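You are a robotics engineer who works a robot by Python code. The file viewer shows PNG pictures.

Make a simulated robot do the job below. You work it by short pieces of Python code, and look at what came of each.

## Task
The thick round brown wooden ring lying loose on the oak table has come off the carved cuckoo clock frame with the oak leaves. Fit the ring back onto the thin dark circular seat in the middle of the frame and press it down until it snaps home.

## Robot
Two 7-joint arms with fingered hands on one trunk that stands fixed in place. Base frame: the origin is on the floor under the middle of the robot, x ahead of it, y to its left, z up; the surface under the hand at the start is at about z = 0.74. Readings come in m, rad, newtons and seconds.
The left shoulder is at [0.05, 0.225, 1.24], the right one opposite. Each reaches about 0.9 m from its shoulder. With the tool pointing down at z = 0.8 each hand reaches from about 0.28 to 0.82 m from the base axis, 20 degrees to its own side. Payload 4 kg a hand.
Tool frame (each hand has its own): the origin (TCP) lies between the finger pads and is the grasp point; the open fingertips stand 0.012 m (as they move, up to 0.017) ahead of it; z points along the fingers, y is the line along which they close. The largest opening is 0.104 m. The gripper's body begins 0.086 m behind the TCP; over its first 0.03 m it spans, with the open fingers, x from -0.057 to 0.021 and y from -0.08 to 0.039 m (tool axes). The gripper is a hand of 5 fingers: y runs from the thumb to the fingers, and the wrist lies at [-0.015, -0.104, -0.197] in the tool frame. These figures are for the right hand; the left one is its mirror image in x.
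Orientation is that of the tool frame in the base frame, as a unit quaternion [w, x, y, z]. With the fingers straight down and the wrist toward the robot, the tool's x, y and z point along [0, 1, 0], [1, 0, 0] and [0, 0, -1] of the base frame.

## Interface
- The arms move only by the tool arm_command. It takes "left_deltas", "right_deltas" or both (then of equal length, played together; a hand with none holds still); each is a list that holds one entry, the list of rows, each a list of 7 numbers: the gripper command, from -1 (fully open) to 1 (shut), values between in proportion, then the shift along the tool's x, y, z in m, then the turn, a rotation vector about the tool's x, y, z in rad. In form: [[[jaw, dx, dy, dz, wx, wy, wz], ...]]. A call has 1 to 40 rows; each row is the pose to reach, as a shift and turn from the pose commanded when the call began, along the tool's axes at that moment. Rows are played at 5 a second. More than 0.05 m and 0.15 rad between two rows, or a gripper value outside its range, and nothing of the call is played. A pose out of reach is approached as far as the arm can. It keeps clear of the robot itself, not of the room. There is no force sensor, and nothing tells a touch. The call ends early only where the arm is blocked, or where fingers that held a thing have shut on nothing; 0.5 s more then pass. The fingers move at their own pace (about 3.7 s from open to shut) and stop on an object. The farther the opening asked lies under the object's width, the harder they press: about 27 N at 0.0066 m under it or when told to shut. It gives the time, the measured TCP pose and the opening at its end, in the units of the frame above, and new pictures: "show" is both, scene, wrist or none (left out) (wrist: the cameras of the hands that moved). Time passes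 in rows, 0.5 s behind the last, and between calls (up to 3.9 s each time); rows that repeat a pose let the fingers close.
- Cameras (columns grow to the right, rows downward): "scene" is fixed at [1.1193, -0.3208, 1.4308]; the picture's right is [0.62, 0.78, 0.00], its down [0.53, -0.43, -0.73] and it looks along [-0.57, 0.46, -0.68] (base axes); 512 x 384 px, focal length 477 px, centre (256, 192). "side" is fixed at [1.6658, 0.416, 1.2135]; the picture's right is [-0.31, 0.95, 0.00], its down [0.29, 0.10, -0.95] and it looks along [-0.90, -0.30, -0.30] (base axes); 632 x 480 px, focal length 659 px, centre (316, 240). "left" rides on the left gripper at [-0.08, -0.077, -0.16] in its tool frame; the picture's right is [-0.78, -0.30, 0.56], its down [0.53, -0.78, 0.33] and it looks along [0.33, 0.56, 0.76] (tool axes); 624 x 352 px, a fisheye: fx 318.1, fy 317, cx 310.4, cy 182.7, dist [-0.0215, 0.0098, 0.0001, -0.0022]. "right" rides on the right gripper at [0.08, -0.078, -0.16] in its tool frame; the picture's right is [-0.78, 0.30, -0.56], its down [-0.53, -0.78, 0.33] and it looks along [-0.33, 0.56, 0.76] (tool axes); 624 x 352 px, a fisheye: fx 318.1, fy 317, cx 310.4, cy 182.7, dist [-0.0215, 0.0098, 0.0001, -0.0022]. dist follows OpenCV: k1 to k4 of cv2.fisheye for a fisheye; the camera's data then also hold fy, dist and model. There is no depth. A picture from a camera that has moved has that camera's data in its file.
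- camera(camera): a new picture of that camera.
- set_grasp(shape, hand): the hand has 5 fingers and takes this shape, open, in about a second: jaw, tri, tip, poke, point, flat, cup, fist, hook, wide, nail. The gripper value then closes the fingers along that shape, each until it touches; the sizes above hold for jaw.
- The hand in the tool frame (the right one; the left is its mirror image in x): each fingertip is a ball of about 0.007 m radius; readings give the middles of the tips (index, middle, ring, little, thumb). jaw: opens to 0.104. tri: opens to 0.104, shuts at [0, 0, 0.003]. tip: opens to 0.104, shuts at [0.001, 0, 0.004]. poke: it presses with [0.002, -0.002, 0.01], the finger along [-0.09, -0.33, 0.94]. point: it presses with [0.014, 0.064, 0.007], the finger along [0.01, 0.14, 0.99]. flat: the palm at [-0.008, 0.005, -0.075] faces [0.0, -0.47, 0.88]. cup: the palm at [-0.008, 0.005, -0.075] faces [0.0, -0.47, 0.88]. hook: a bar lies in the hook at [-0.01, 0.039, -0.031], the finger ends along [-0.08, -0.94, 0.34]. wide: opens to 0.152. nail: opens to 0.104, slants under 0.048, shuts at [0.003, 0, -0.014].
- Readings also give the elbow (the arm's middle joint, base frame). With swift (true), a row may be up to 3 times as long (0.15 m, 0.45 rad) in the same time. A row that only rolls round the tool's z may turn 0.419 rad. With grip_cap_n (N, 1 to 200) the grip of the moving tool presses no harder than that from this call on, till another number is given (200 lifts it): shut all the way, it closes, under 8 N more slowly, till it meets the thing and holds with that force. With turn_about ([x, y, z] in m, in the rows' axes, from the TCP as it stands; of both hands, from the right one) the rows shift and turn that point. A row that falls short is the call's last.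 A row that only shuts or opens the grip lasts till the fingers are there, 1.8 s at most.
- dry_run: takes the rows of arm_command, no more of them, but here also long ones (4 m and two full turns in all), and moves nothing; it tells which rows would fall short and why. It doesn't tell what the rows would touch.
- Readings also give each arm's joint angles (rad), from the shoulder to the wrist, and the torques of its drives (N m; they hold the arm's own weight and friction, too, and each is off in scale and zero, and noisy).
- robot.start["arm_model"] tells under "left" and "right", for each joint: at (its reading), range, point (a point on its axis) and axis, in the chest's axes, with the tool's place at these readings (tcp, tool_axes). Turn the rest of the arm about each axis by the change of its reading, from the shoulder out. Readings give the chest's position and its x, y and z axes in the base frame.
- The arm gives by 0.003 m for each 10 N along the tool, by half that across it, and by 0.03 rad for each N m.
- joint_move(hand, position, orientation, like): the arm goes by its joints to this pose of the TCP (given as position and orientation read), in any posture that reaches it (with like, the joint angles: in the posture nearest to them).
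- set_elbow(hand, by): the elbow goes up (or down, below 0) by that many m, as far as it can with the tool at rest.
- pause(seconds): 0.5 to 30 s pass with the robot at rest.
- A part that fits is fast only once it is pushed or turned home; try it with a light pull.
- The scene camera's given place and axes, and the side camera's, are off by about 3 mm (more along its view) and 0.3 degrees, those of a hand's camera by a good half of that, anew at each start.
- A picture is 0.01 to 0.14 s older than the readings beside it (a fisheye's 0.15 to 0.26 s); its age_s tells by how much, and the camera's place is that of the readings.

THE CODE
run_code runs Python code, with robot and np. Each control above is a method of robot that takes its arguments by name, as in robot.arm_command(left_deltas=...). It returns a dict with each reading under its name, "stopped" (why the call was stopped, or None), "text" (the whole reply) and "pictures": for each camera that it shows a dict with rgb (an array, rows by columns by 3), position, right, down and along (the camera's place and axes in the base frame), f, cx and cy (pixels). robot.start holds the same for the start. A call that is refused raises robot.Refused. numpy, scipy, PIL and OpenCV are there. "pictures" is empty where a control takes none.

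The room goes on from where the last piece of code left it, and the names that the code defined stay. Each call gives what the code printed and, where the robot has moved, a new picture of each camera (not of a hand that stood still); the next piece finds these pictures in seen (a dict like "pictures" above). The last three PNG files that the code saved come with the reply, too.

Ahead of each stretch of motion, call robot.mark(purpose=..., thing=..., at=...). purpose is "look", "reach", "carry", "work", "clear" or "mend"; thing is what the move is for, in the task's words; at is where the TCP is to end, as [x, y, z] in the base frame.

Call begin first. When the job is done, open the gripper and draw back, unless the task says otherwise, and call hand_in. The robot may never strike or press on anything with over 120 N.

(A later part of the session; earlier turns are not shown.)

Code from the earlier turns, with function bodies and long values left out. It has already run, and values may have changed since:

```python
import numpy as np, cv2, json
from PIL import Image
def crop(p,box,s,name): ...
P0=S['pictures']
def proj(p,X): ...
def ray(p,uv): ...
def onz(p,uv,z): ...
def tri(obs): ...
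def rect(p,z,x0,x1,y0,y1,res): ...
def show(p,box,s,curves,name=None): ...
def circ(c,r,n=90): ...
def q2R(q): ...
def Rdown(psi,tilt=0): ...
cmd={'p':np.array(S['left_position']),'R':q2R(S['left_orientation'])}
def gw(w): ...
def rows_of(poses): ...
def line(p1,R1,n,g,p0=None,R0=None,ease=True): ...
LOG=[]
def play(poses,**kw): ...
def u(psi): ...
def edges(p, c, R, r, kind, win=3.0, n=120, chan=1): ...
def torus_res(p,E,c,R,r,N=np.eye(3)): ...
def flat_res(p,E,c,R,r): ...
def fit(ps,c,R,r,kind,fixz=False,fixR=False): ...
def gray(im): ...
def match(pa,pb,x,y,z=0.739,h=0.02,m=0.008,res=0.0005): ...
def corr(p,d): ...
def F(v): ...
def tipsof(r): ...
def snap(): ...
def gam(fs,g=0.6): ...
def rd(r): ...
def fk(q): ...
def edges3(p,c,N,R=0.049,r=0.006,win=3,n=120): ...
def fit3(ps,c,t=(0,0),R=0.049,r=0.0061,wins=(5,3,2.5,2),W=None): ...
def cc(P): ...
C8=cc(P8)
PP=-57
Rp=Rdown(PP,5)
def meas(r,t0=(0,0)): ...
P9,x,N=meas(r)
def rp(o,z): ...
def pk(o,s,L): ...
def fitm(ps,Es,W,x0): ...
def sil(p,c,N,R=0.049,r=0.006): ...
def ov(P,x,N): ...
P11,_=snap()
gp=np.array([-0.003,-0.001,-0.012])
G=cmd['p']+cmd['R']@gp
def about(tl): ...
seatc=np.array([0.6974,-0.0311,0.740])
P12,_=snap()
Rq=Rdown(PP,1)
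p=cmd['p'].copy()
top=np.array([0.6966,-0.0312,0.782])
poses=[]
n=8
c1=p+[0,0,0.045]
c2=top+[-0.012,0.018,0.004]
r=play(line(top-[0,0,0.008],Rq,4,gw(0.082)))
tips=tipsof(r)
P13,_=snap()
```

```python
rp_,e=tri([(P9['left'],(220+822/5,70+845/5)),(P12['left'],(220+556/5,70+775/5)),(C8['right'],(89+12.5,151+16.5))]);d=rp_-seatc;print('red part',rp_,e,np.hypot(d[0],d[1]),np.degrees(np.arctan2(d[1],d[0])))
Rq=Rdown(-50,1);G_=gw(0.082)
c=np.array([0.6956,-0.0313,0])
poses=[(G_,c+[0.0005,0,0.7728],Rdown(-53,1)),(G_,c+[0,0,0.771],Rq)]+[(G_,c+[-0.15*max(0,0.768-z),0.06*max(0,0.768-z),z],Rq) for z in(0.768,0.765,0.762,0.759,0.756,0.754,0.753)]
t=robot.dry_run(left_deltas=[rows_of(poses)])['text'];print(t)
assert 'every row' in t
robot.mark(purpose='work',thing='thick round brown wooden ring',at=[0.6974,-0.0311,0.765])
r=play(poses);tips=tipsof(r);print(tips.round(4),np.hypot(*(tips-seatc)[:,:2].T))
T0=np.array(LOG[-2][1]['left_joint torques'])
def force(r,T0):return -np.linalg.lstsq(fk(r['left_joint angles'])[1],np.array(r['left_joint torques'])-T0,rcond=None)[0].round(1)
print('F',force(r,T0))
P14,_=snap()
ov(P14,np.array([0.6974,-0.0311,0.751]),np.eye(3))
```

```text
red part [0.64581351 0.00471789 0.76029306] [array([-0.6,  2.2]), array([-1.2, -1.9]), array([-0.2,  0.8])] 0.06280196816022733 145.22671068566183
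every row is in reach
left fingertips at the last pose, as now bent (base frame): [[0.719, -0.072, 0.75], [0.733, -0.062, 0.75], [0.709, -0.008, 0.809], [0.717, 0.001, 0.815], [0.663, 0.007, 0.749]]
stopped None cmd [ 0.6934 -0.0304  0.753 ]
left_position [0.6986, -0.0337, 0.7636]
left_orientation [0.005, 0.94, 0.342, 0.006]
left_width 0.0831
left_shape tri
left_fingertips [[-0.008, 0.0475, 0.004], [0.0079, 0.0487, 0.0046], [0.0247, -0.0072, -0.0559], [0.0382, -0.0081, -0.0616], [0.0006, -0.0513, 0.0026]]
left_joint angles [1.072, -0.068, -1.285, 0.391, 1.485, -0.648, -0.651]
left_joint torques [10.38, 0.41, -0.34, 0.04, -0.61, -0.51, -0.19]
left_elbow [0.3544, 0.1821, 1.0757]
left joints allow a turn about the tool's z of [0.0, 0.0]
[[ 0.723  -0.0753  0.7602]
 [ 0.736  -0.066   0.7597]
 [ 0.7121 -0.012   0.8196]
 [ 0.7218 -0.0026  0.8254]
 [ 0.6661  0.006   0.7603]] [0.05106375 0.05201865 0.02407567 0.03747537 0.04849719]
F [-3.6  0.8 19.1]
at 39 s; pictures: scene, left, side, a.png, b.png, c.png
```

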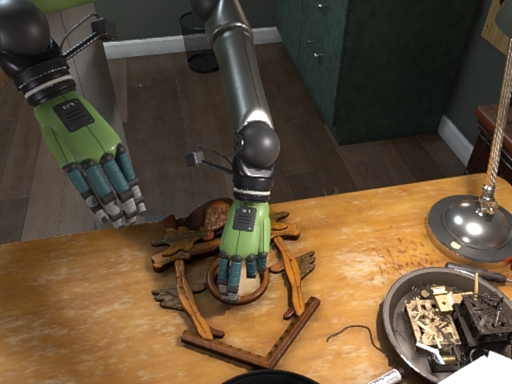

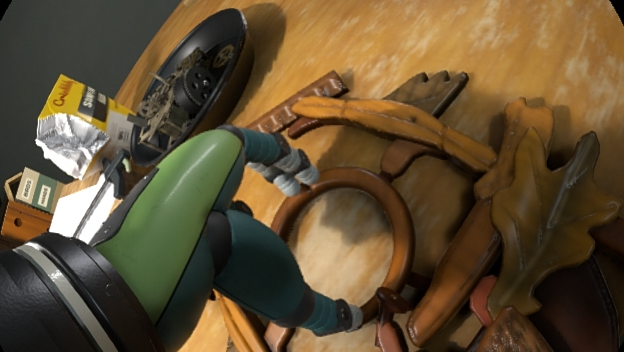

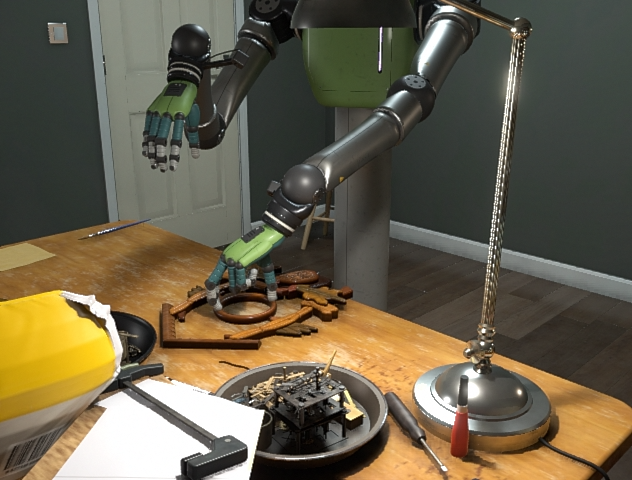

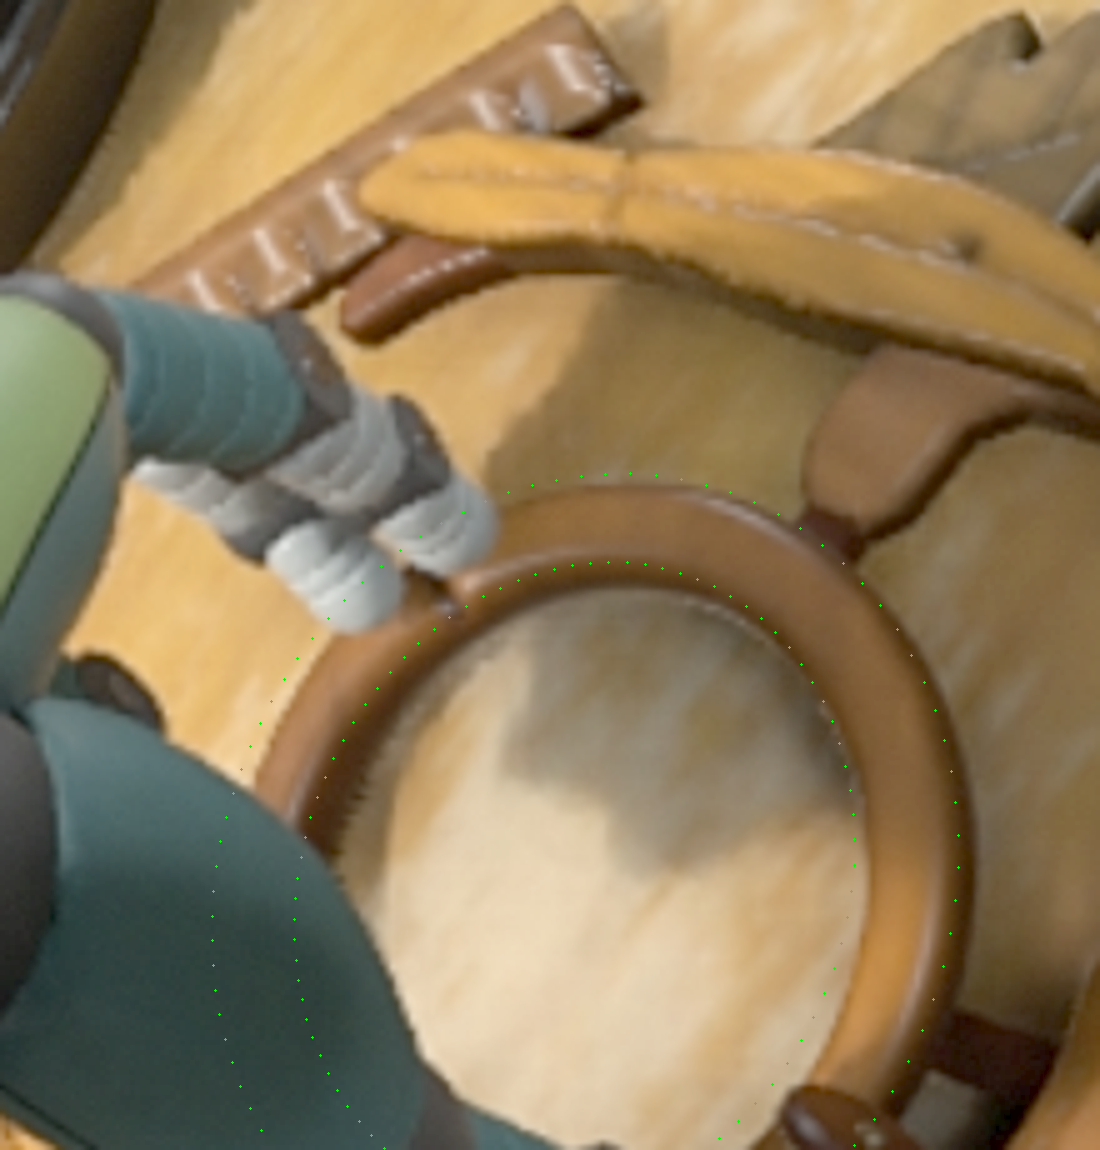

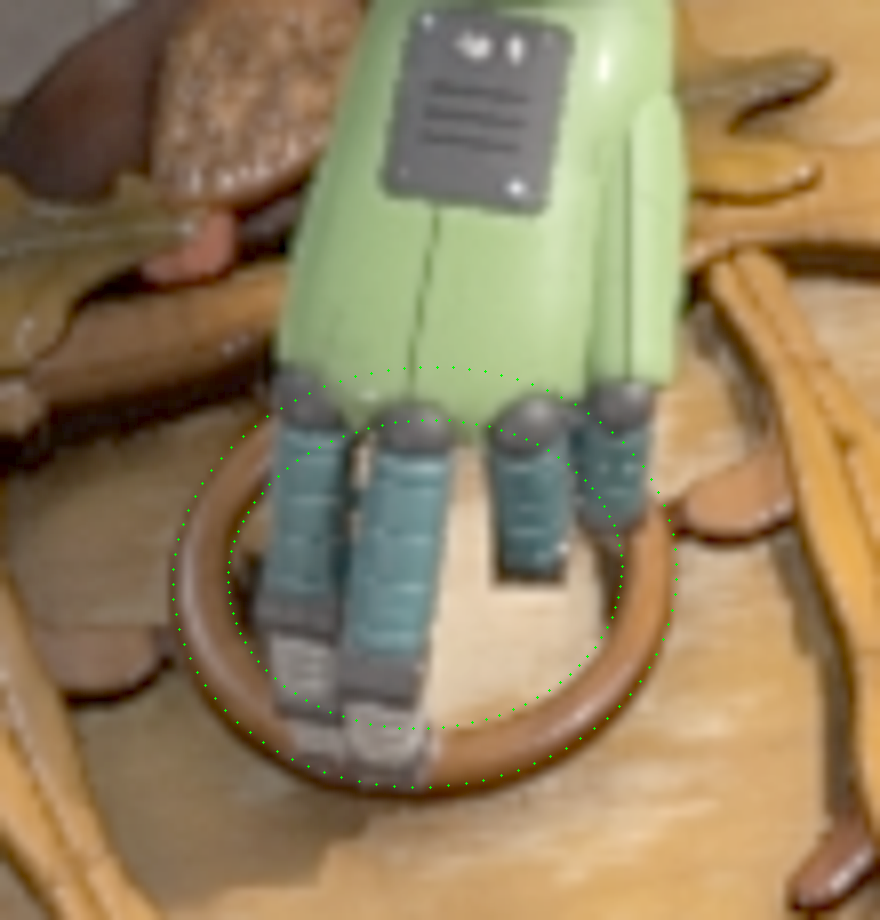

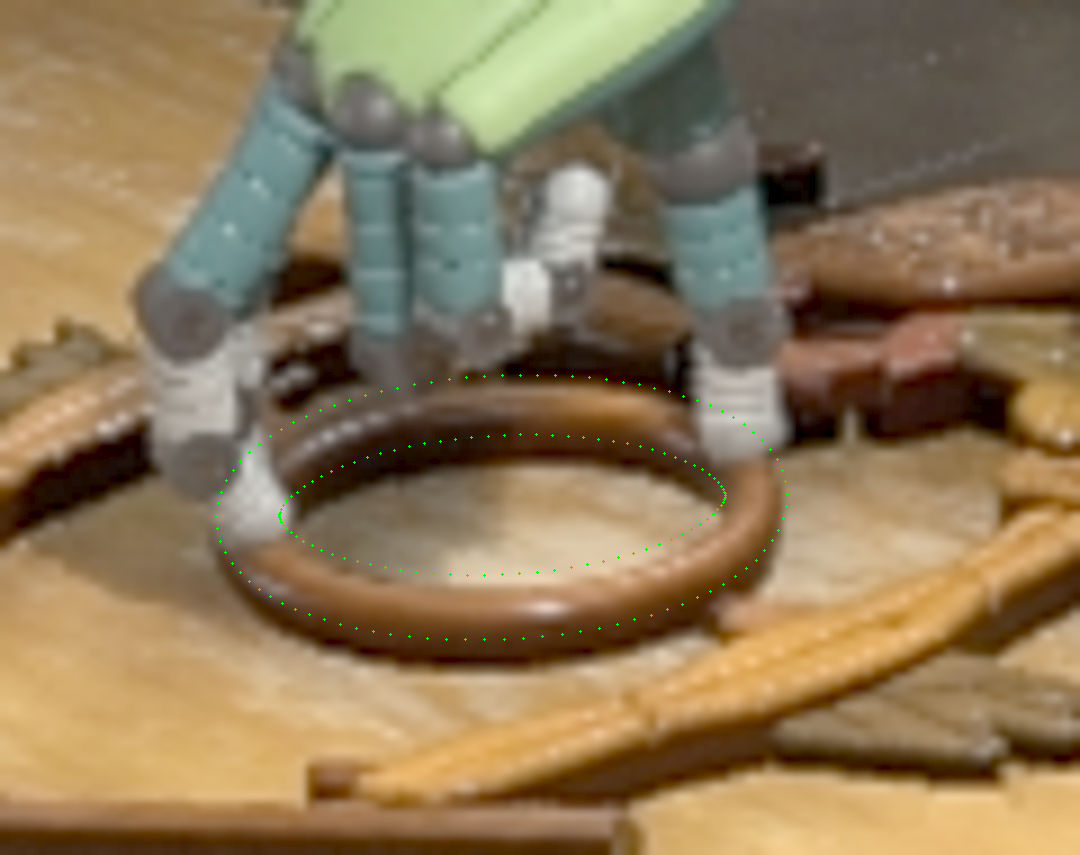

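```python
Rt=Rdown(PP,1)
gt=seatc-0.0492*u(PP)+0.003*Rt[:,0]-[0.0015,0.0004,0];gt[2]=0.7335
robot.mark(purpose='reach',thing='thick round brown wooden ring',at=gt.tolist())
p=cmd['p'].copy();a=np.array([0.6956,-0.0313,0.770]);top=np.array([0.688,-0.018,0.786])
poses=[(G_,p+0.35*(a-p),Rq),(G_,p+0.75*(a-p),Rq),(G_,a+[0,0,0.003],Rq),(-1,[0.694,-0.029,0.780],Rdown(-52,1)),(-1,[0.691,-0.023,0.7845],Rdown(-54,1)),(-1,top,Rdown(-55,1))]
r=play(poses)
r=robot.set_grasp(shape='nail',hand='left')
P15,_=snap()
def ov2(Ps,z,name='a'):
    rows=[]
    for P in Ps:
        C=cc(P);c=np.r_[seatc[:2],z]
        rows.append(np.hstack([show(C[k],b,8,[(sil(C[k],c,np.eye(3)),(0,255,0))]) for k,b in(('scene',(198,248,278,312)),('side',(205,278,285,342)))]))
    Image.fromarray(np.vstack(rows)).save(name+'.png');gam(name)
ov2([P13,P15],0.748)
show(P15['left'],(250,110,450,340),5,[(sil(P15['left'],np.r_[seatc[:2],0.748],np.eye(3)),(0,255,0))],'b.png');gam('b')
```

```text
stopped None cmd [ 0.688 -0.018  0.786]
left_position [0.6884, -0.018, 0.7854]
left_orientation [0.01, 0.953, 0.302, 0.002]
left_width 0.1035
left_shape tri
left_fingertips [[-0.0079, 0.0592, 0.0035], [0.0073, 0.0589, 0.0045], [0.0247, -0.0072, -0.0559], [0.0382, -0.0081, -0.0616], [0.0002, -0.0597, 0.0019]]
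left_joint angles [1.089, 0.072, -1.349, 0.621, 1.525, -0.696, -0.62]
left_joint torques [21.65, -0.72, 3.83, 2.96, 0.23, 0.58, 0.03]
left_elbow [0.3632, 0.2319, 1.0831]
left joints allow a turn about the tool's z of [0.175, 0.0]
at 41 s; pictures: scene, left, side, a.png, b.png
```

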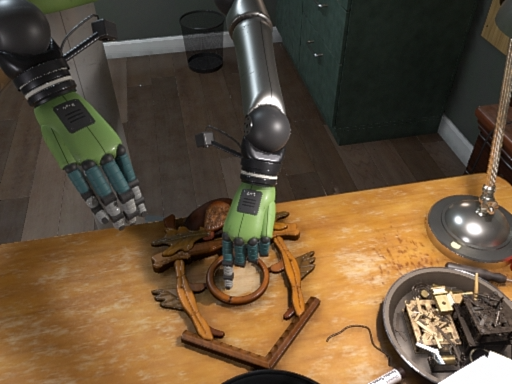

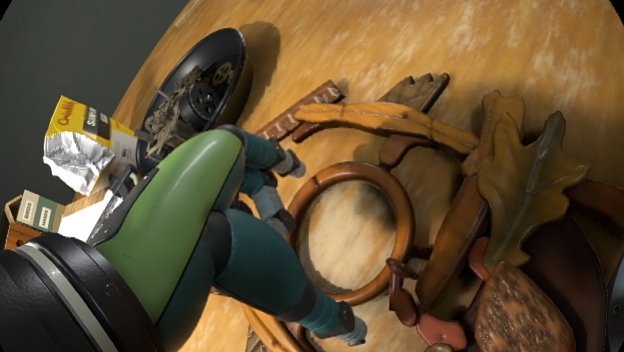

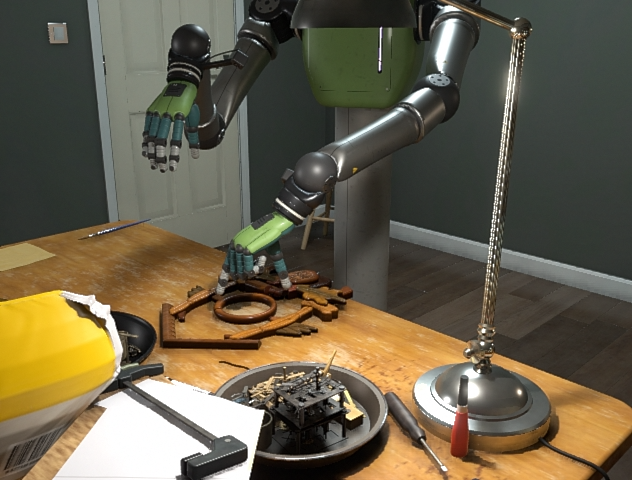

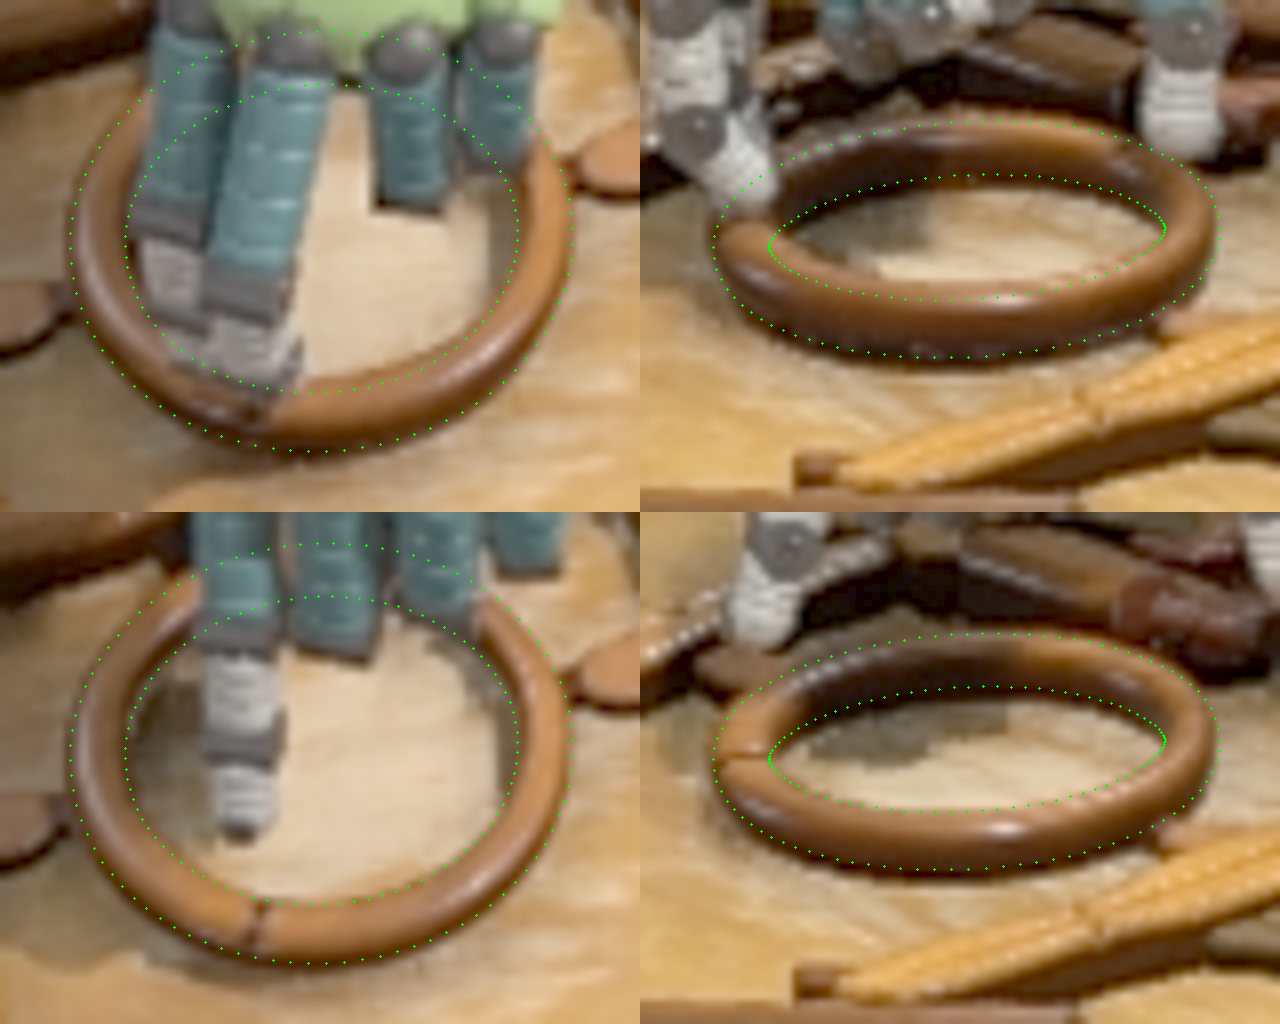

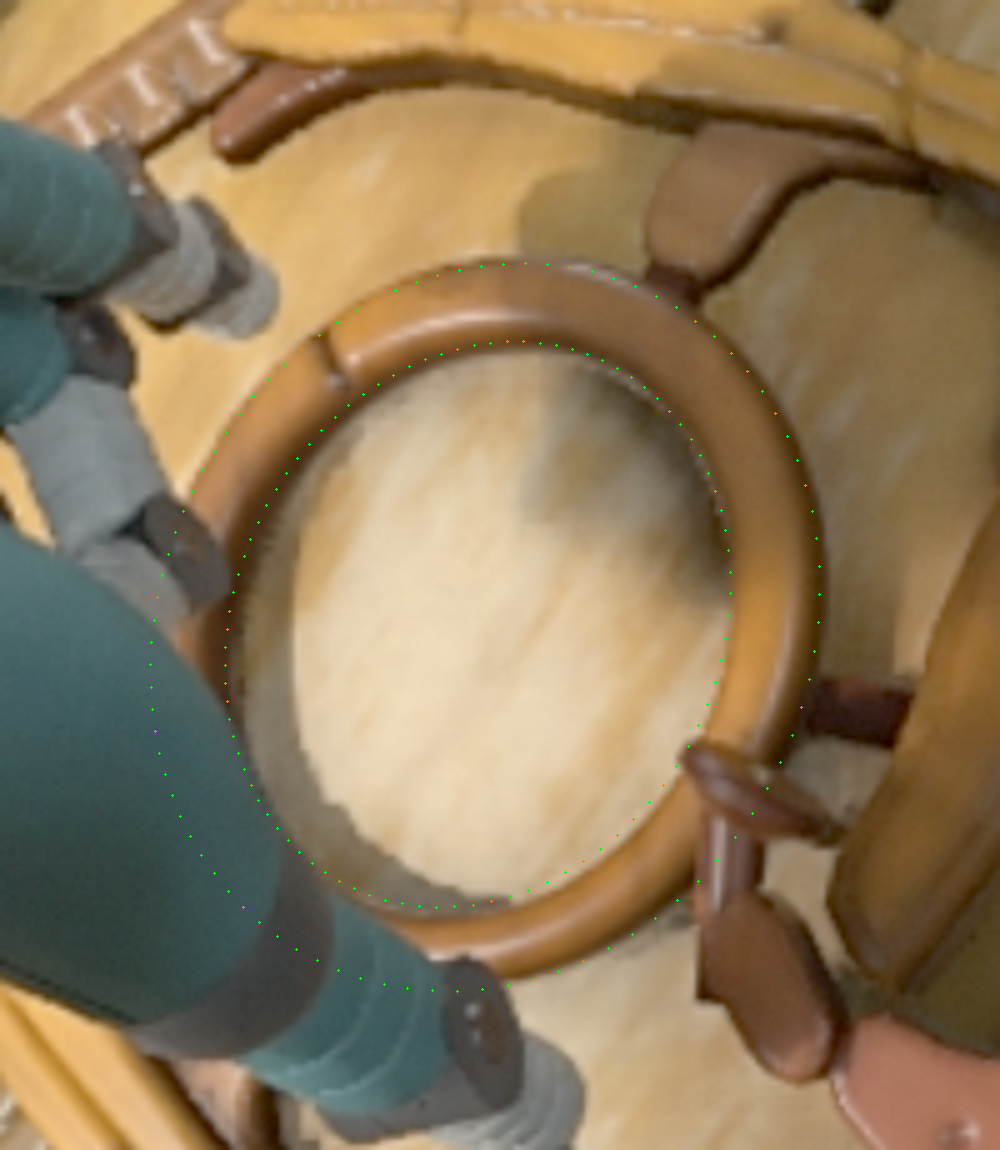

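```python
p=cmd['p'].copy();sm=lambda t:(lambda t:t*t*(3-2*t))(np.clip(t,0,1));poses=[]
for i in range(1,19):
    q=p+(gt-p)*np.array([sm(i/13),sm(i/13),sm((i-6)/12)]);poses.append((gw(0.024),q,Rdown(-55-2*sm(i/13),1)))
robot.mark(purpose='reach',thing='thick round brown wooden ring',at=gt.tolist())
r=play(poses);tips=tipsof(r);print(np.hypot(*(tips-seatc)[:,:2].T))
assert r['stopped'] is None and r['left_position'][2]<0.7365
robot.mark(purpose='work',thing='thick round brown wooden ring (light test pull)',at=(gt+[0,0,0.007]).tolist())
r=play([(1,gt,Rt)]*2,grip_cap_n=6);Ta=np.array(r['left_joint torques'])
P16,_=snap()
r=play([(1,gt+[0.2*d,0,d],Rt) for d in(0.0015,0.0035,0.0055,0.007)]);print('F',force(r,Ta))
P17,_=snap()
for k,b,s,f in(('side',(150,255,370,360),5,'a'),('scene',(140,190,330,380),3,'b'),('left',(200,10,624,352),2,'c')):
    Image.fromarray((np.vstack if k=='side' else np.hstack)([show(P[k],b,s,[]) for P in(P16,P17)])).save(f+'.png')
gam('abc')
```

```text
stopped None cmd [0.6716 0.0114 0.7335]
left_position [0.6705, 0.0126, 0.7345]
left_orientation [0.011, 0.958, 0.286, 0.003]
left_width 0.0242
left_shape nail
left_fingertips [[-0.002, 0.0189, -0.0144], [0.0096, -0.004, -0.0477], [0.0248, -0.0062, -0.0555], [0.0362, -0.0079, -0.0624], [-0.0018, -0.0204, -0.0152]]
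left_joint angles [0.995, 0.091, -1.283, 0.567, 1.567, -0.668, -0.817]
left_joint torques [20.49, -1.03, 3.59, 3.42, 0.31, 0.62, 0.04]
left_elbow [0.3446, 0.2359, 1.0517]
left joints allow a turn about the tool's z of [0.0, 0.0]
[0.03273249 0.05746082 0.06437171 0.07137941 0.07203695]
stopped None cmd [0.6716 0.0114 0.7335]
left_position [0.6707, 0.0129, 0.7344]
left_orientation [0.011, 0.958, 0.286, 0.003]
left_width 0.0066
left_shape nail
left_fingertips [[-0.004, 0.009, -0.0142], [0.0084, -0.0041, -0.0537], [0.0247, -0.007, -0.0619], [0.0354, -0.0069, -0.0662], [-0.0032, -0.012, -0.0153]]
left_joint angles [0.995, 0.091, -1.283, 0.569, 1.567, -0.668, -0.815]
left_joint torques [20.76, -1.09, 3.8, 3.86, 0.48, 0.6, 0.0]
left_elbow [0.3474, 0.2387, 1.056]
left joints allow a turn about the tool's z of [0.0, 0.0]
stopped None cmd [0.673  0.0114 0.7405]
left_position [0.6733, 0.0112, 0.7408]
left_orientation [0.011, 0.958, 0.286, 0.003]
left_width 0.0065
left_shape nail
left_fingertips [[-0.004, 0.009, -0.0142], [0.0085, -0.0027, -0.0594], [0.0249, -0.0048, -0.0648], [0.0363, -0.0056, -0.0698], [-0.0032, -0.012, -0.0153]]
left_joint angles [1.004, 0.103, -1.288, 0.597, 1.555, -0.674, -0.787]
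left_joint torques [22.23, -0.71, 3.93, 3.87, 0.41, 0.56, 0.04]
left_elbow [0.3488, 0.2406, 1.0587]
left joints allow a turn about the tool's z of [0.175, 0.0]
F [ 0.4 -1.  -2.4]
at 50 s; pictures: scene, left, side, a.png, b.png, c.png
```

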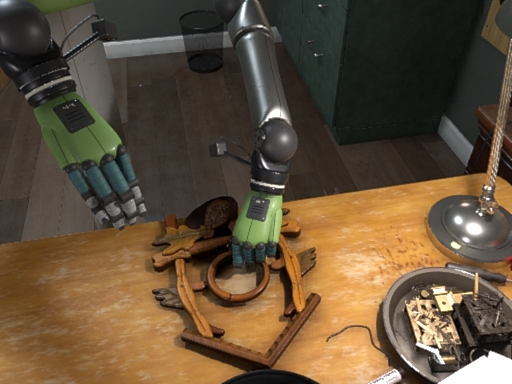

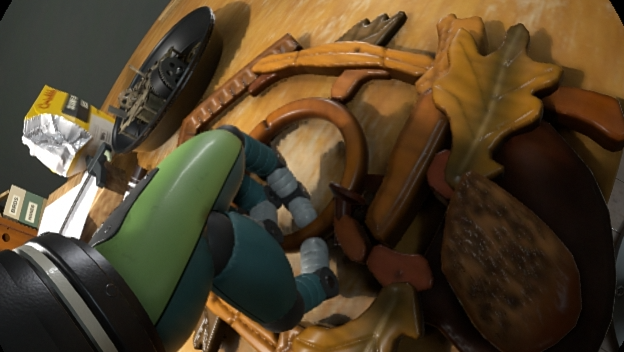

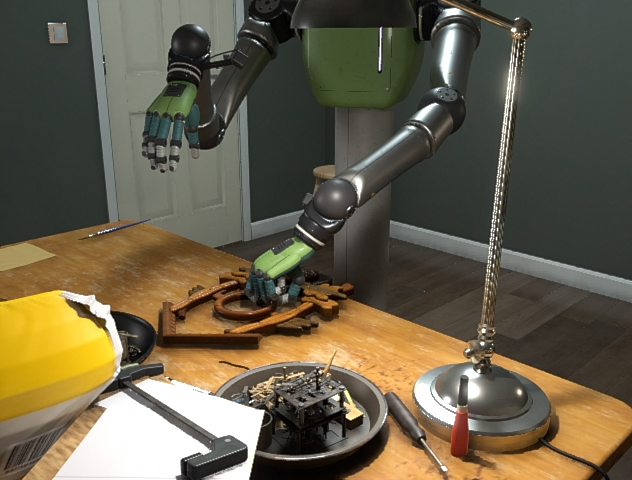

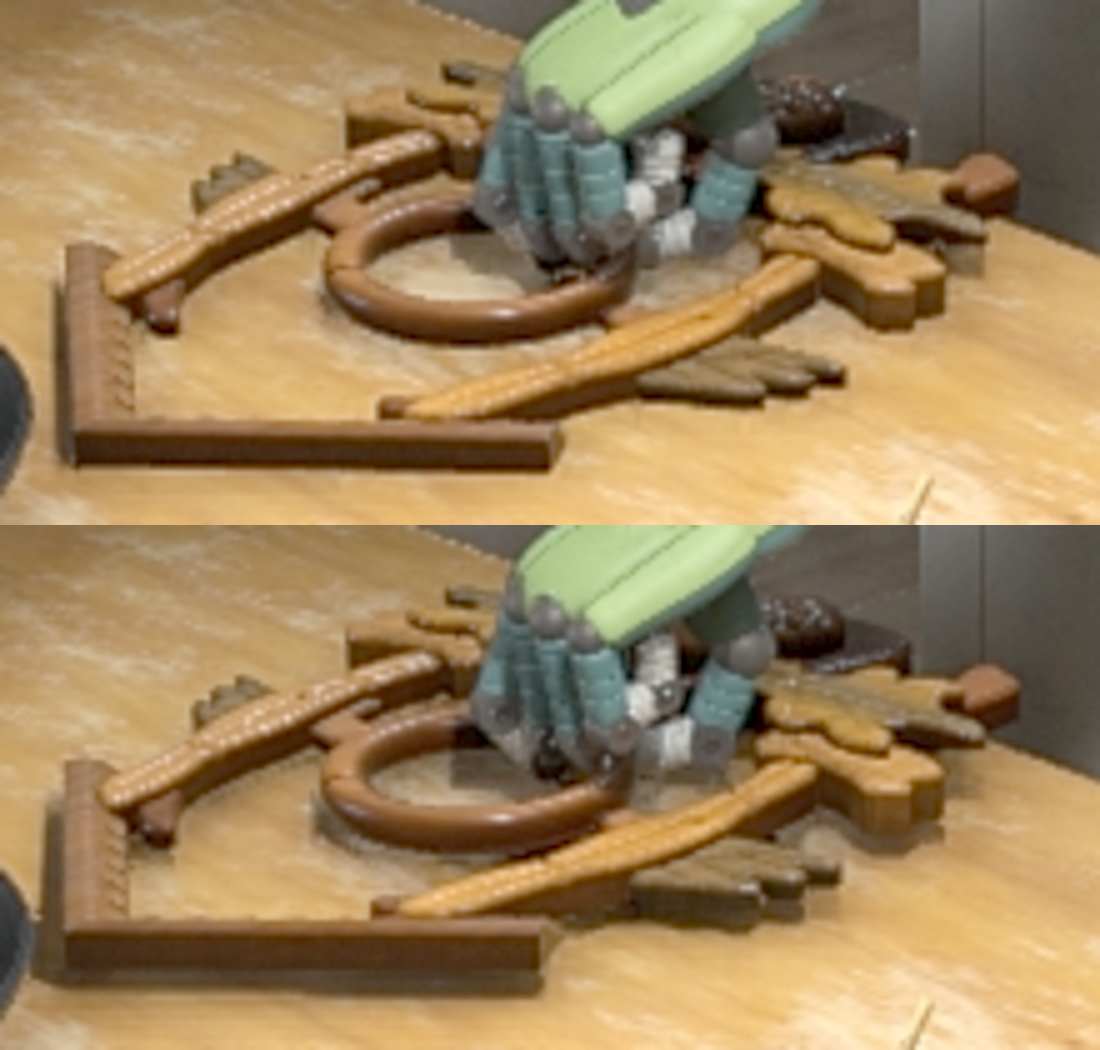

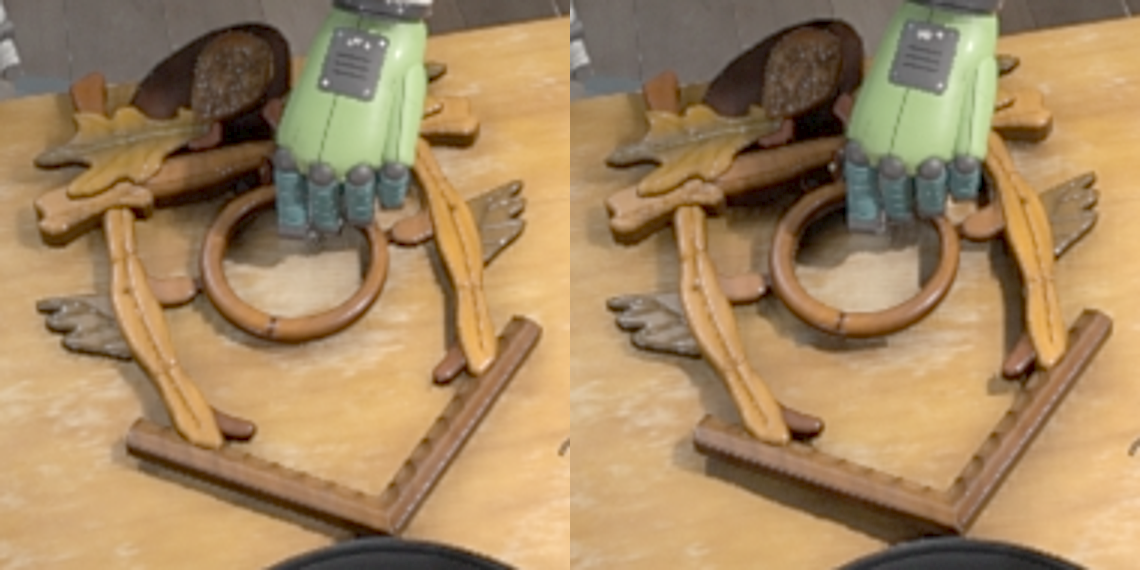

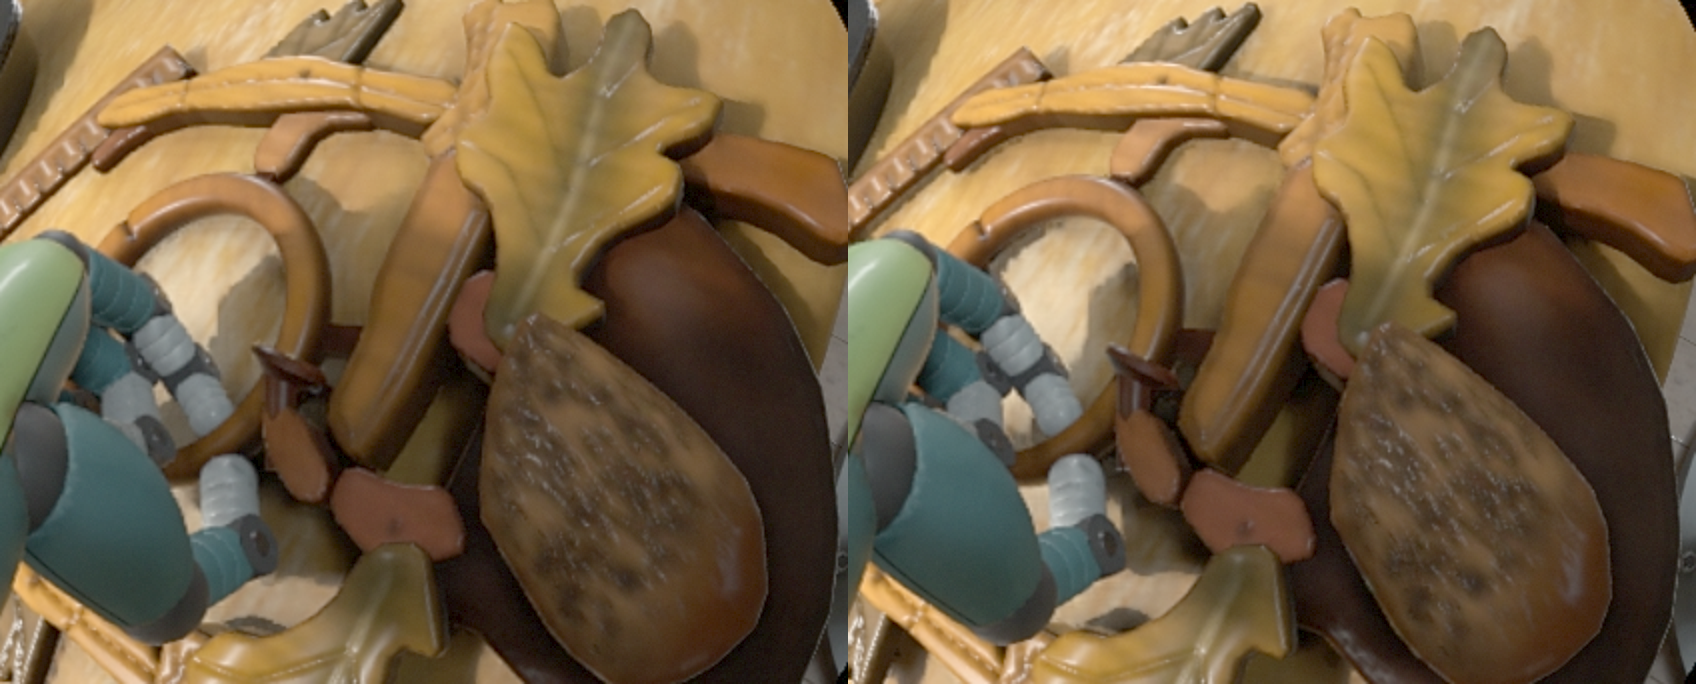

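```python
q=gt+[0.0003,-0.0008,0.0005];p=cmd['p'].copy()
robot.mark(purpose='work',thing='thick round brown wooden ring (end of test pull)',at=q.tolist())
r=play(line(q,Rt,3,1))
end=np.array([0.60,0.13,0.91])
robot.mark(purpose='clear',thing='thick round brown wooden ring',at=end.tolist())
r=play([(gw(0.025),q,Rt)])
assert r['left_width']>0.018
poses=[];n=14;c1=q+[0,0,0.10];c2=end+[0.03,-0.05,-0.02]
for i in range(1,n+1):
    s=sm(i/n);poses.append((gw(0.03) if i<3 else -1,(1-s)**3*q+3*s*(1-s)**2*c1+3*s*s*(1-s)*c2+s**3*end,Rdown(PP+37*s*s,1)))
r=play(poses,grip_cap_n=200)
P18,_=snap()
Image.fromarray(np.hstack([show(P['scene'],(140,180,400,384),3,[]) for P in(P0,P18)])).save('b.png')
ov2([P15,P18],0.748)
show(P18['right'],(60,90,230,240),6,[],'c.png')
```

```text
stopped None cmd [0.6719 0.0106 0.734 ]
left_position [0.6731, 0.0118, 0.7337]
left_orientation [0.011, 0.958, 0.286, 0.003]
left_width 0.0065
left_shape nail
left_fingertips [[-0.004, 0.009, -0.0142], [0.0085, -0.0027, -0.0594], [0.0249, -0.0048, -0.0648], [0.0363, -0.0056, -0.0698], [-0.0032, -0.012, -0.0153]]
left_joint angles [0.997, 0.087, -1.278, 0.564, 1.564, -0.67, -0.82]
left_joint torques [21.16, -1.63, 4.17, 3.42, 0.53, 0.69, -0.03]
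left_elbow [0.3441, 0.2362, 1.055]
left joints allow a turn about the tool's z of [0.0, 0.0]
stopped None cmd [0.6719 0.0106 0.734 ]
left_position [0.6731, 0.0118, 0.7337]
left_orientation [0.011, 0.958, 0.286, 0.003]
left_width 0.0246
left_shape nail
left_fingertips [[-0.0026, 0.0197, -0.0137], [0.0077, -0.0039, -0.0482], [0.0245, -0.0056, -0.0579], [0.0371, -0.008, -0.0633], [-0.0023, -0.0199, -0.0146]]
left_joint angles [0.997, 0.087, -1.276, 0.562, 1.566, -0.67, -0.82]
left_joint torques [20.38, -1.29, 3.55, 3.4, 0.36, 0.55, 0.01]
left_elbow [0.346, 0.2367, 1.0507]
left joints allow a turn about the tool's z of [0.0, 0.0]
stopped None cmd [0.6  0.13 0.91]
left_position [0.6006, 0.1303, 0.9112]
left_orientation [0.004, 0.819, 0.574, 0.007]
left_width 0.104
left_shape nail
left_fingertips [[-0.0005, 0.0572, 0.0025], [0.0077, -0.0039, -0.0482], [0.0249, -0.0067, -0.0546], [0.0369, -0.0077, -0.0622], [-0.0009, -0.0603, 0.0014]]
left_joint angles [1.14, 0.717, -1.372, 1.71, 0.799, -1.009, 0.756]
left_joint torques [17.61, 1.86, 7.24, 2.03, -0.34, 0.49, -0.04]
left_elbow [0.3011, 0.4408, 1.1267]
left joints allow a turn about the tool's z of [3.142, -2.618]
at 56 s; pictures: scene, left, side, b.png, a.png, c.png
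```

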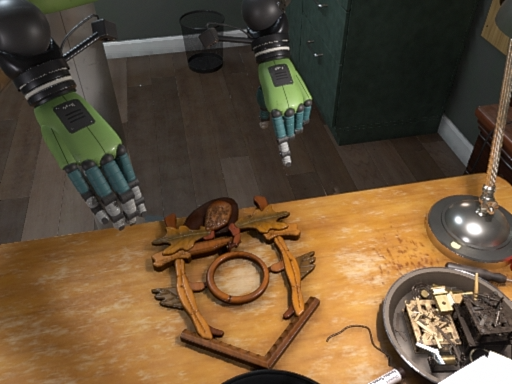

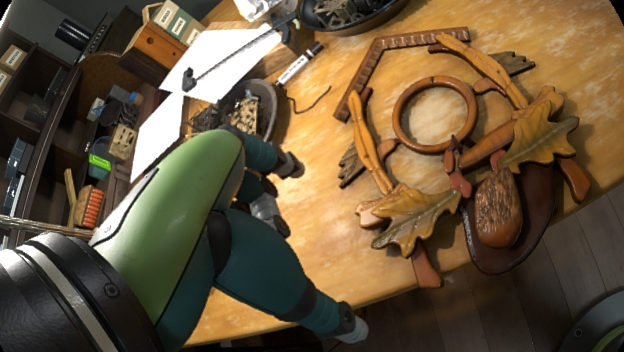

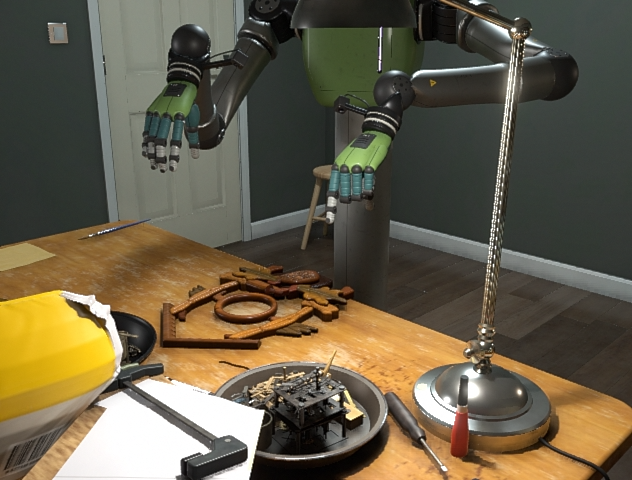

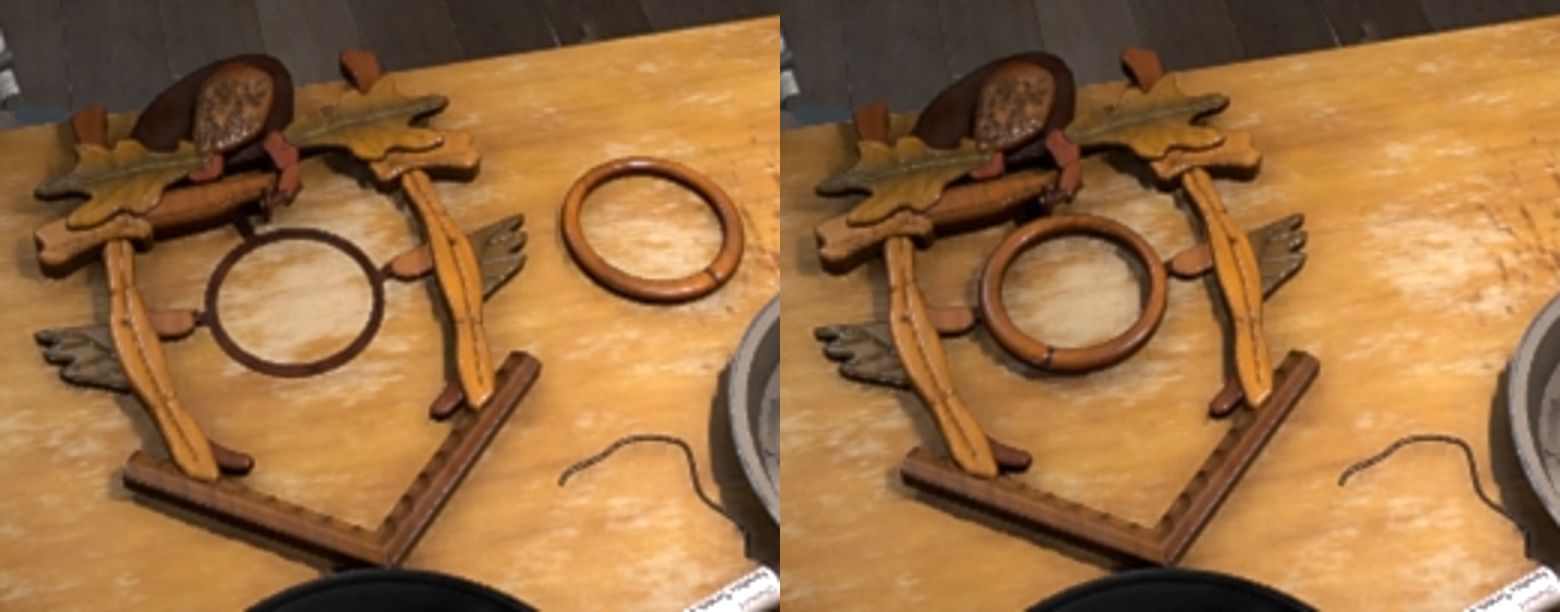

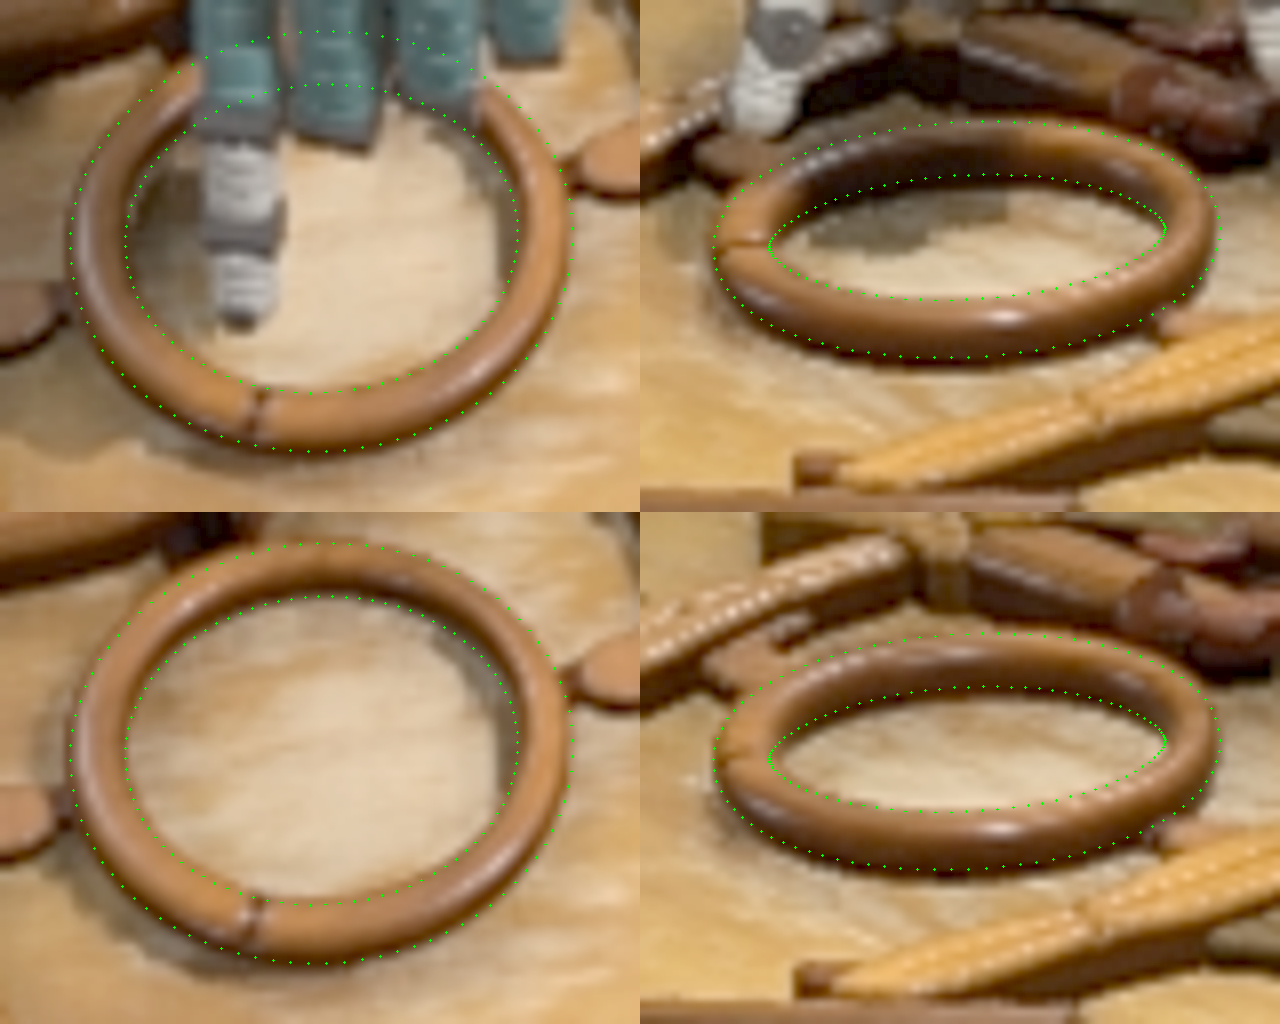

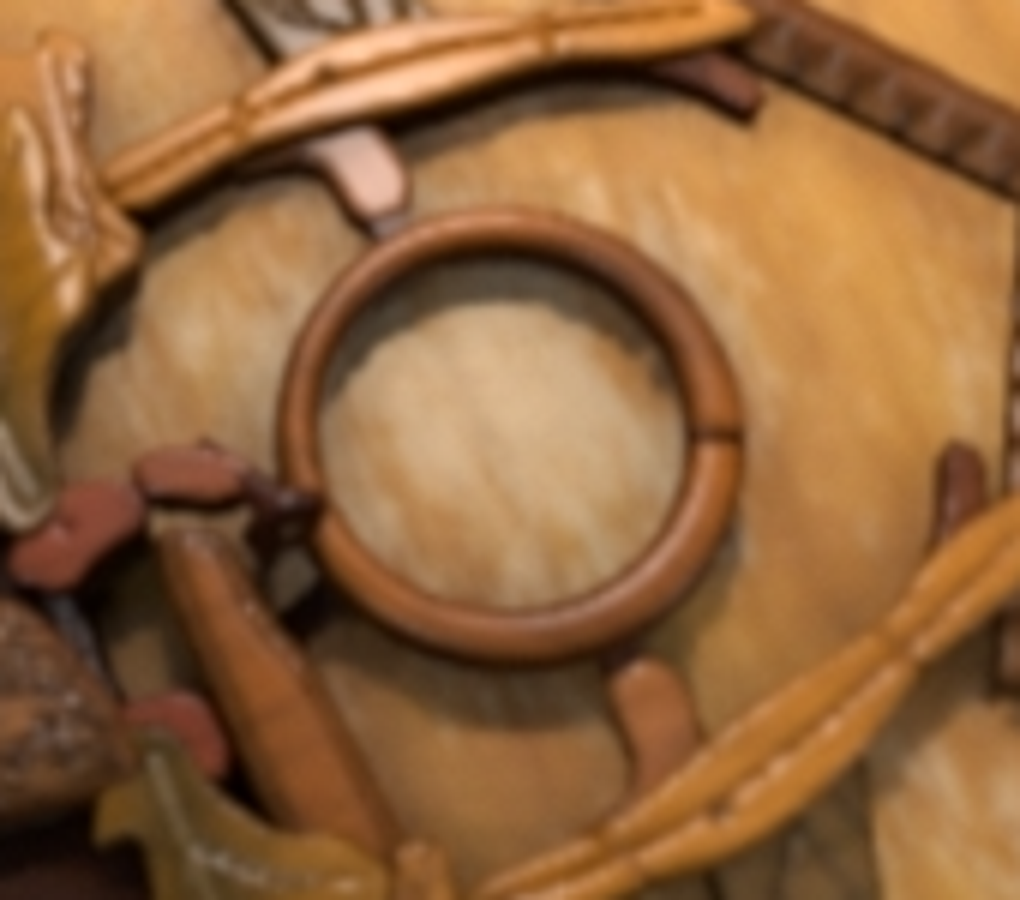

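Request:
hand_in()

```text
Handed in.
```

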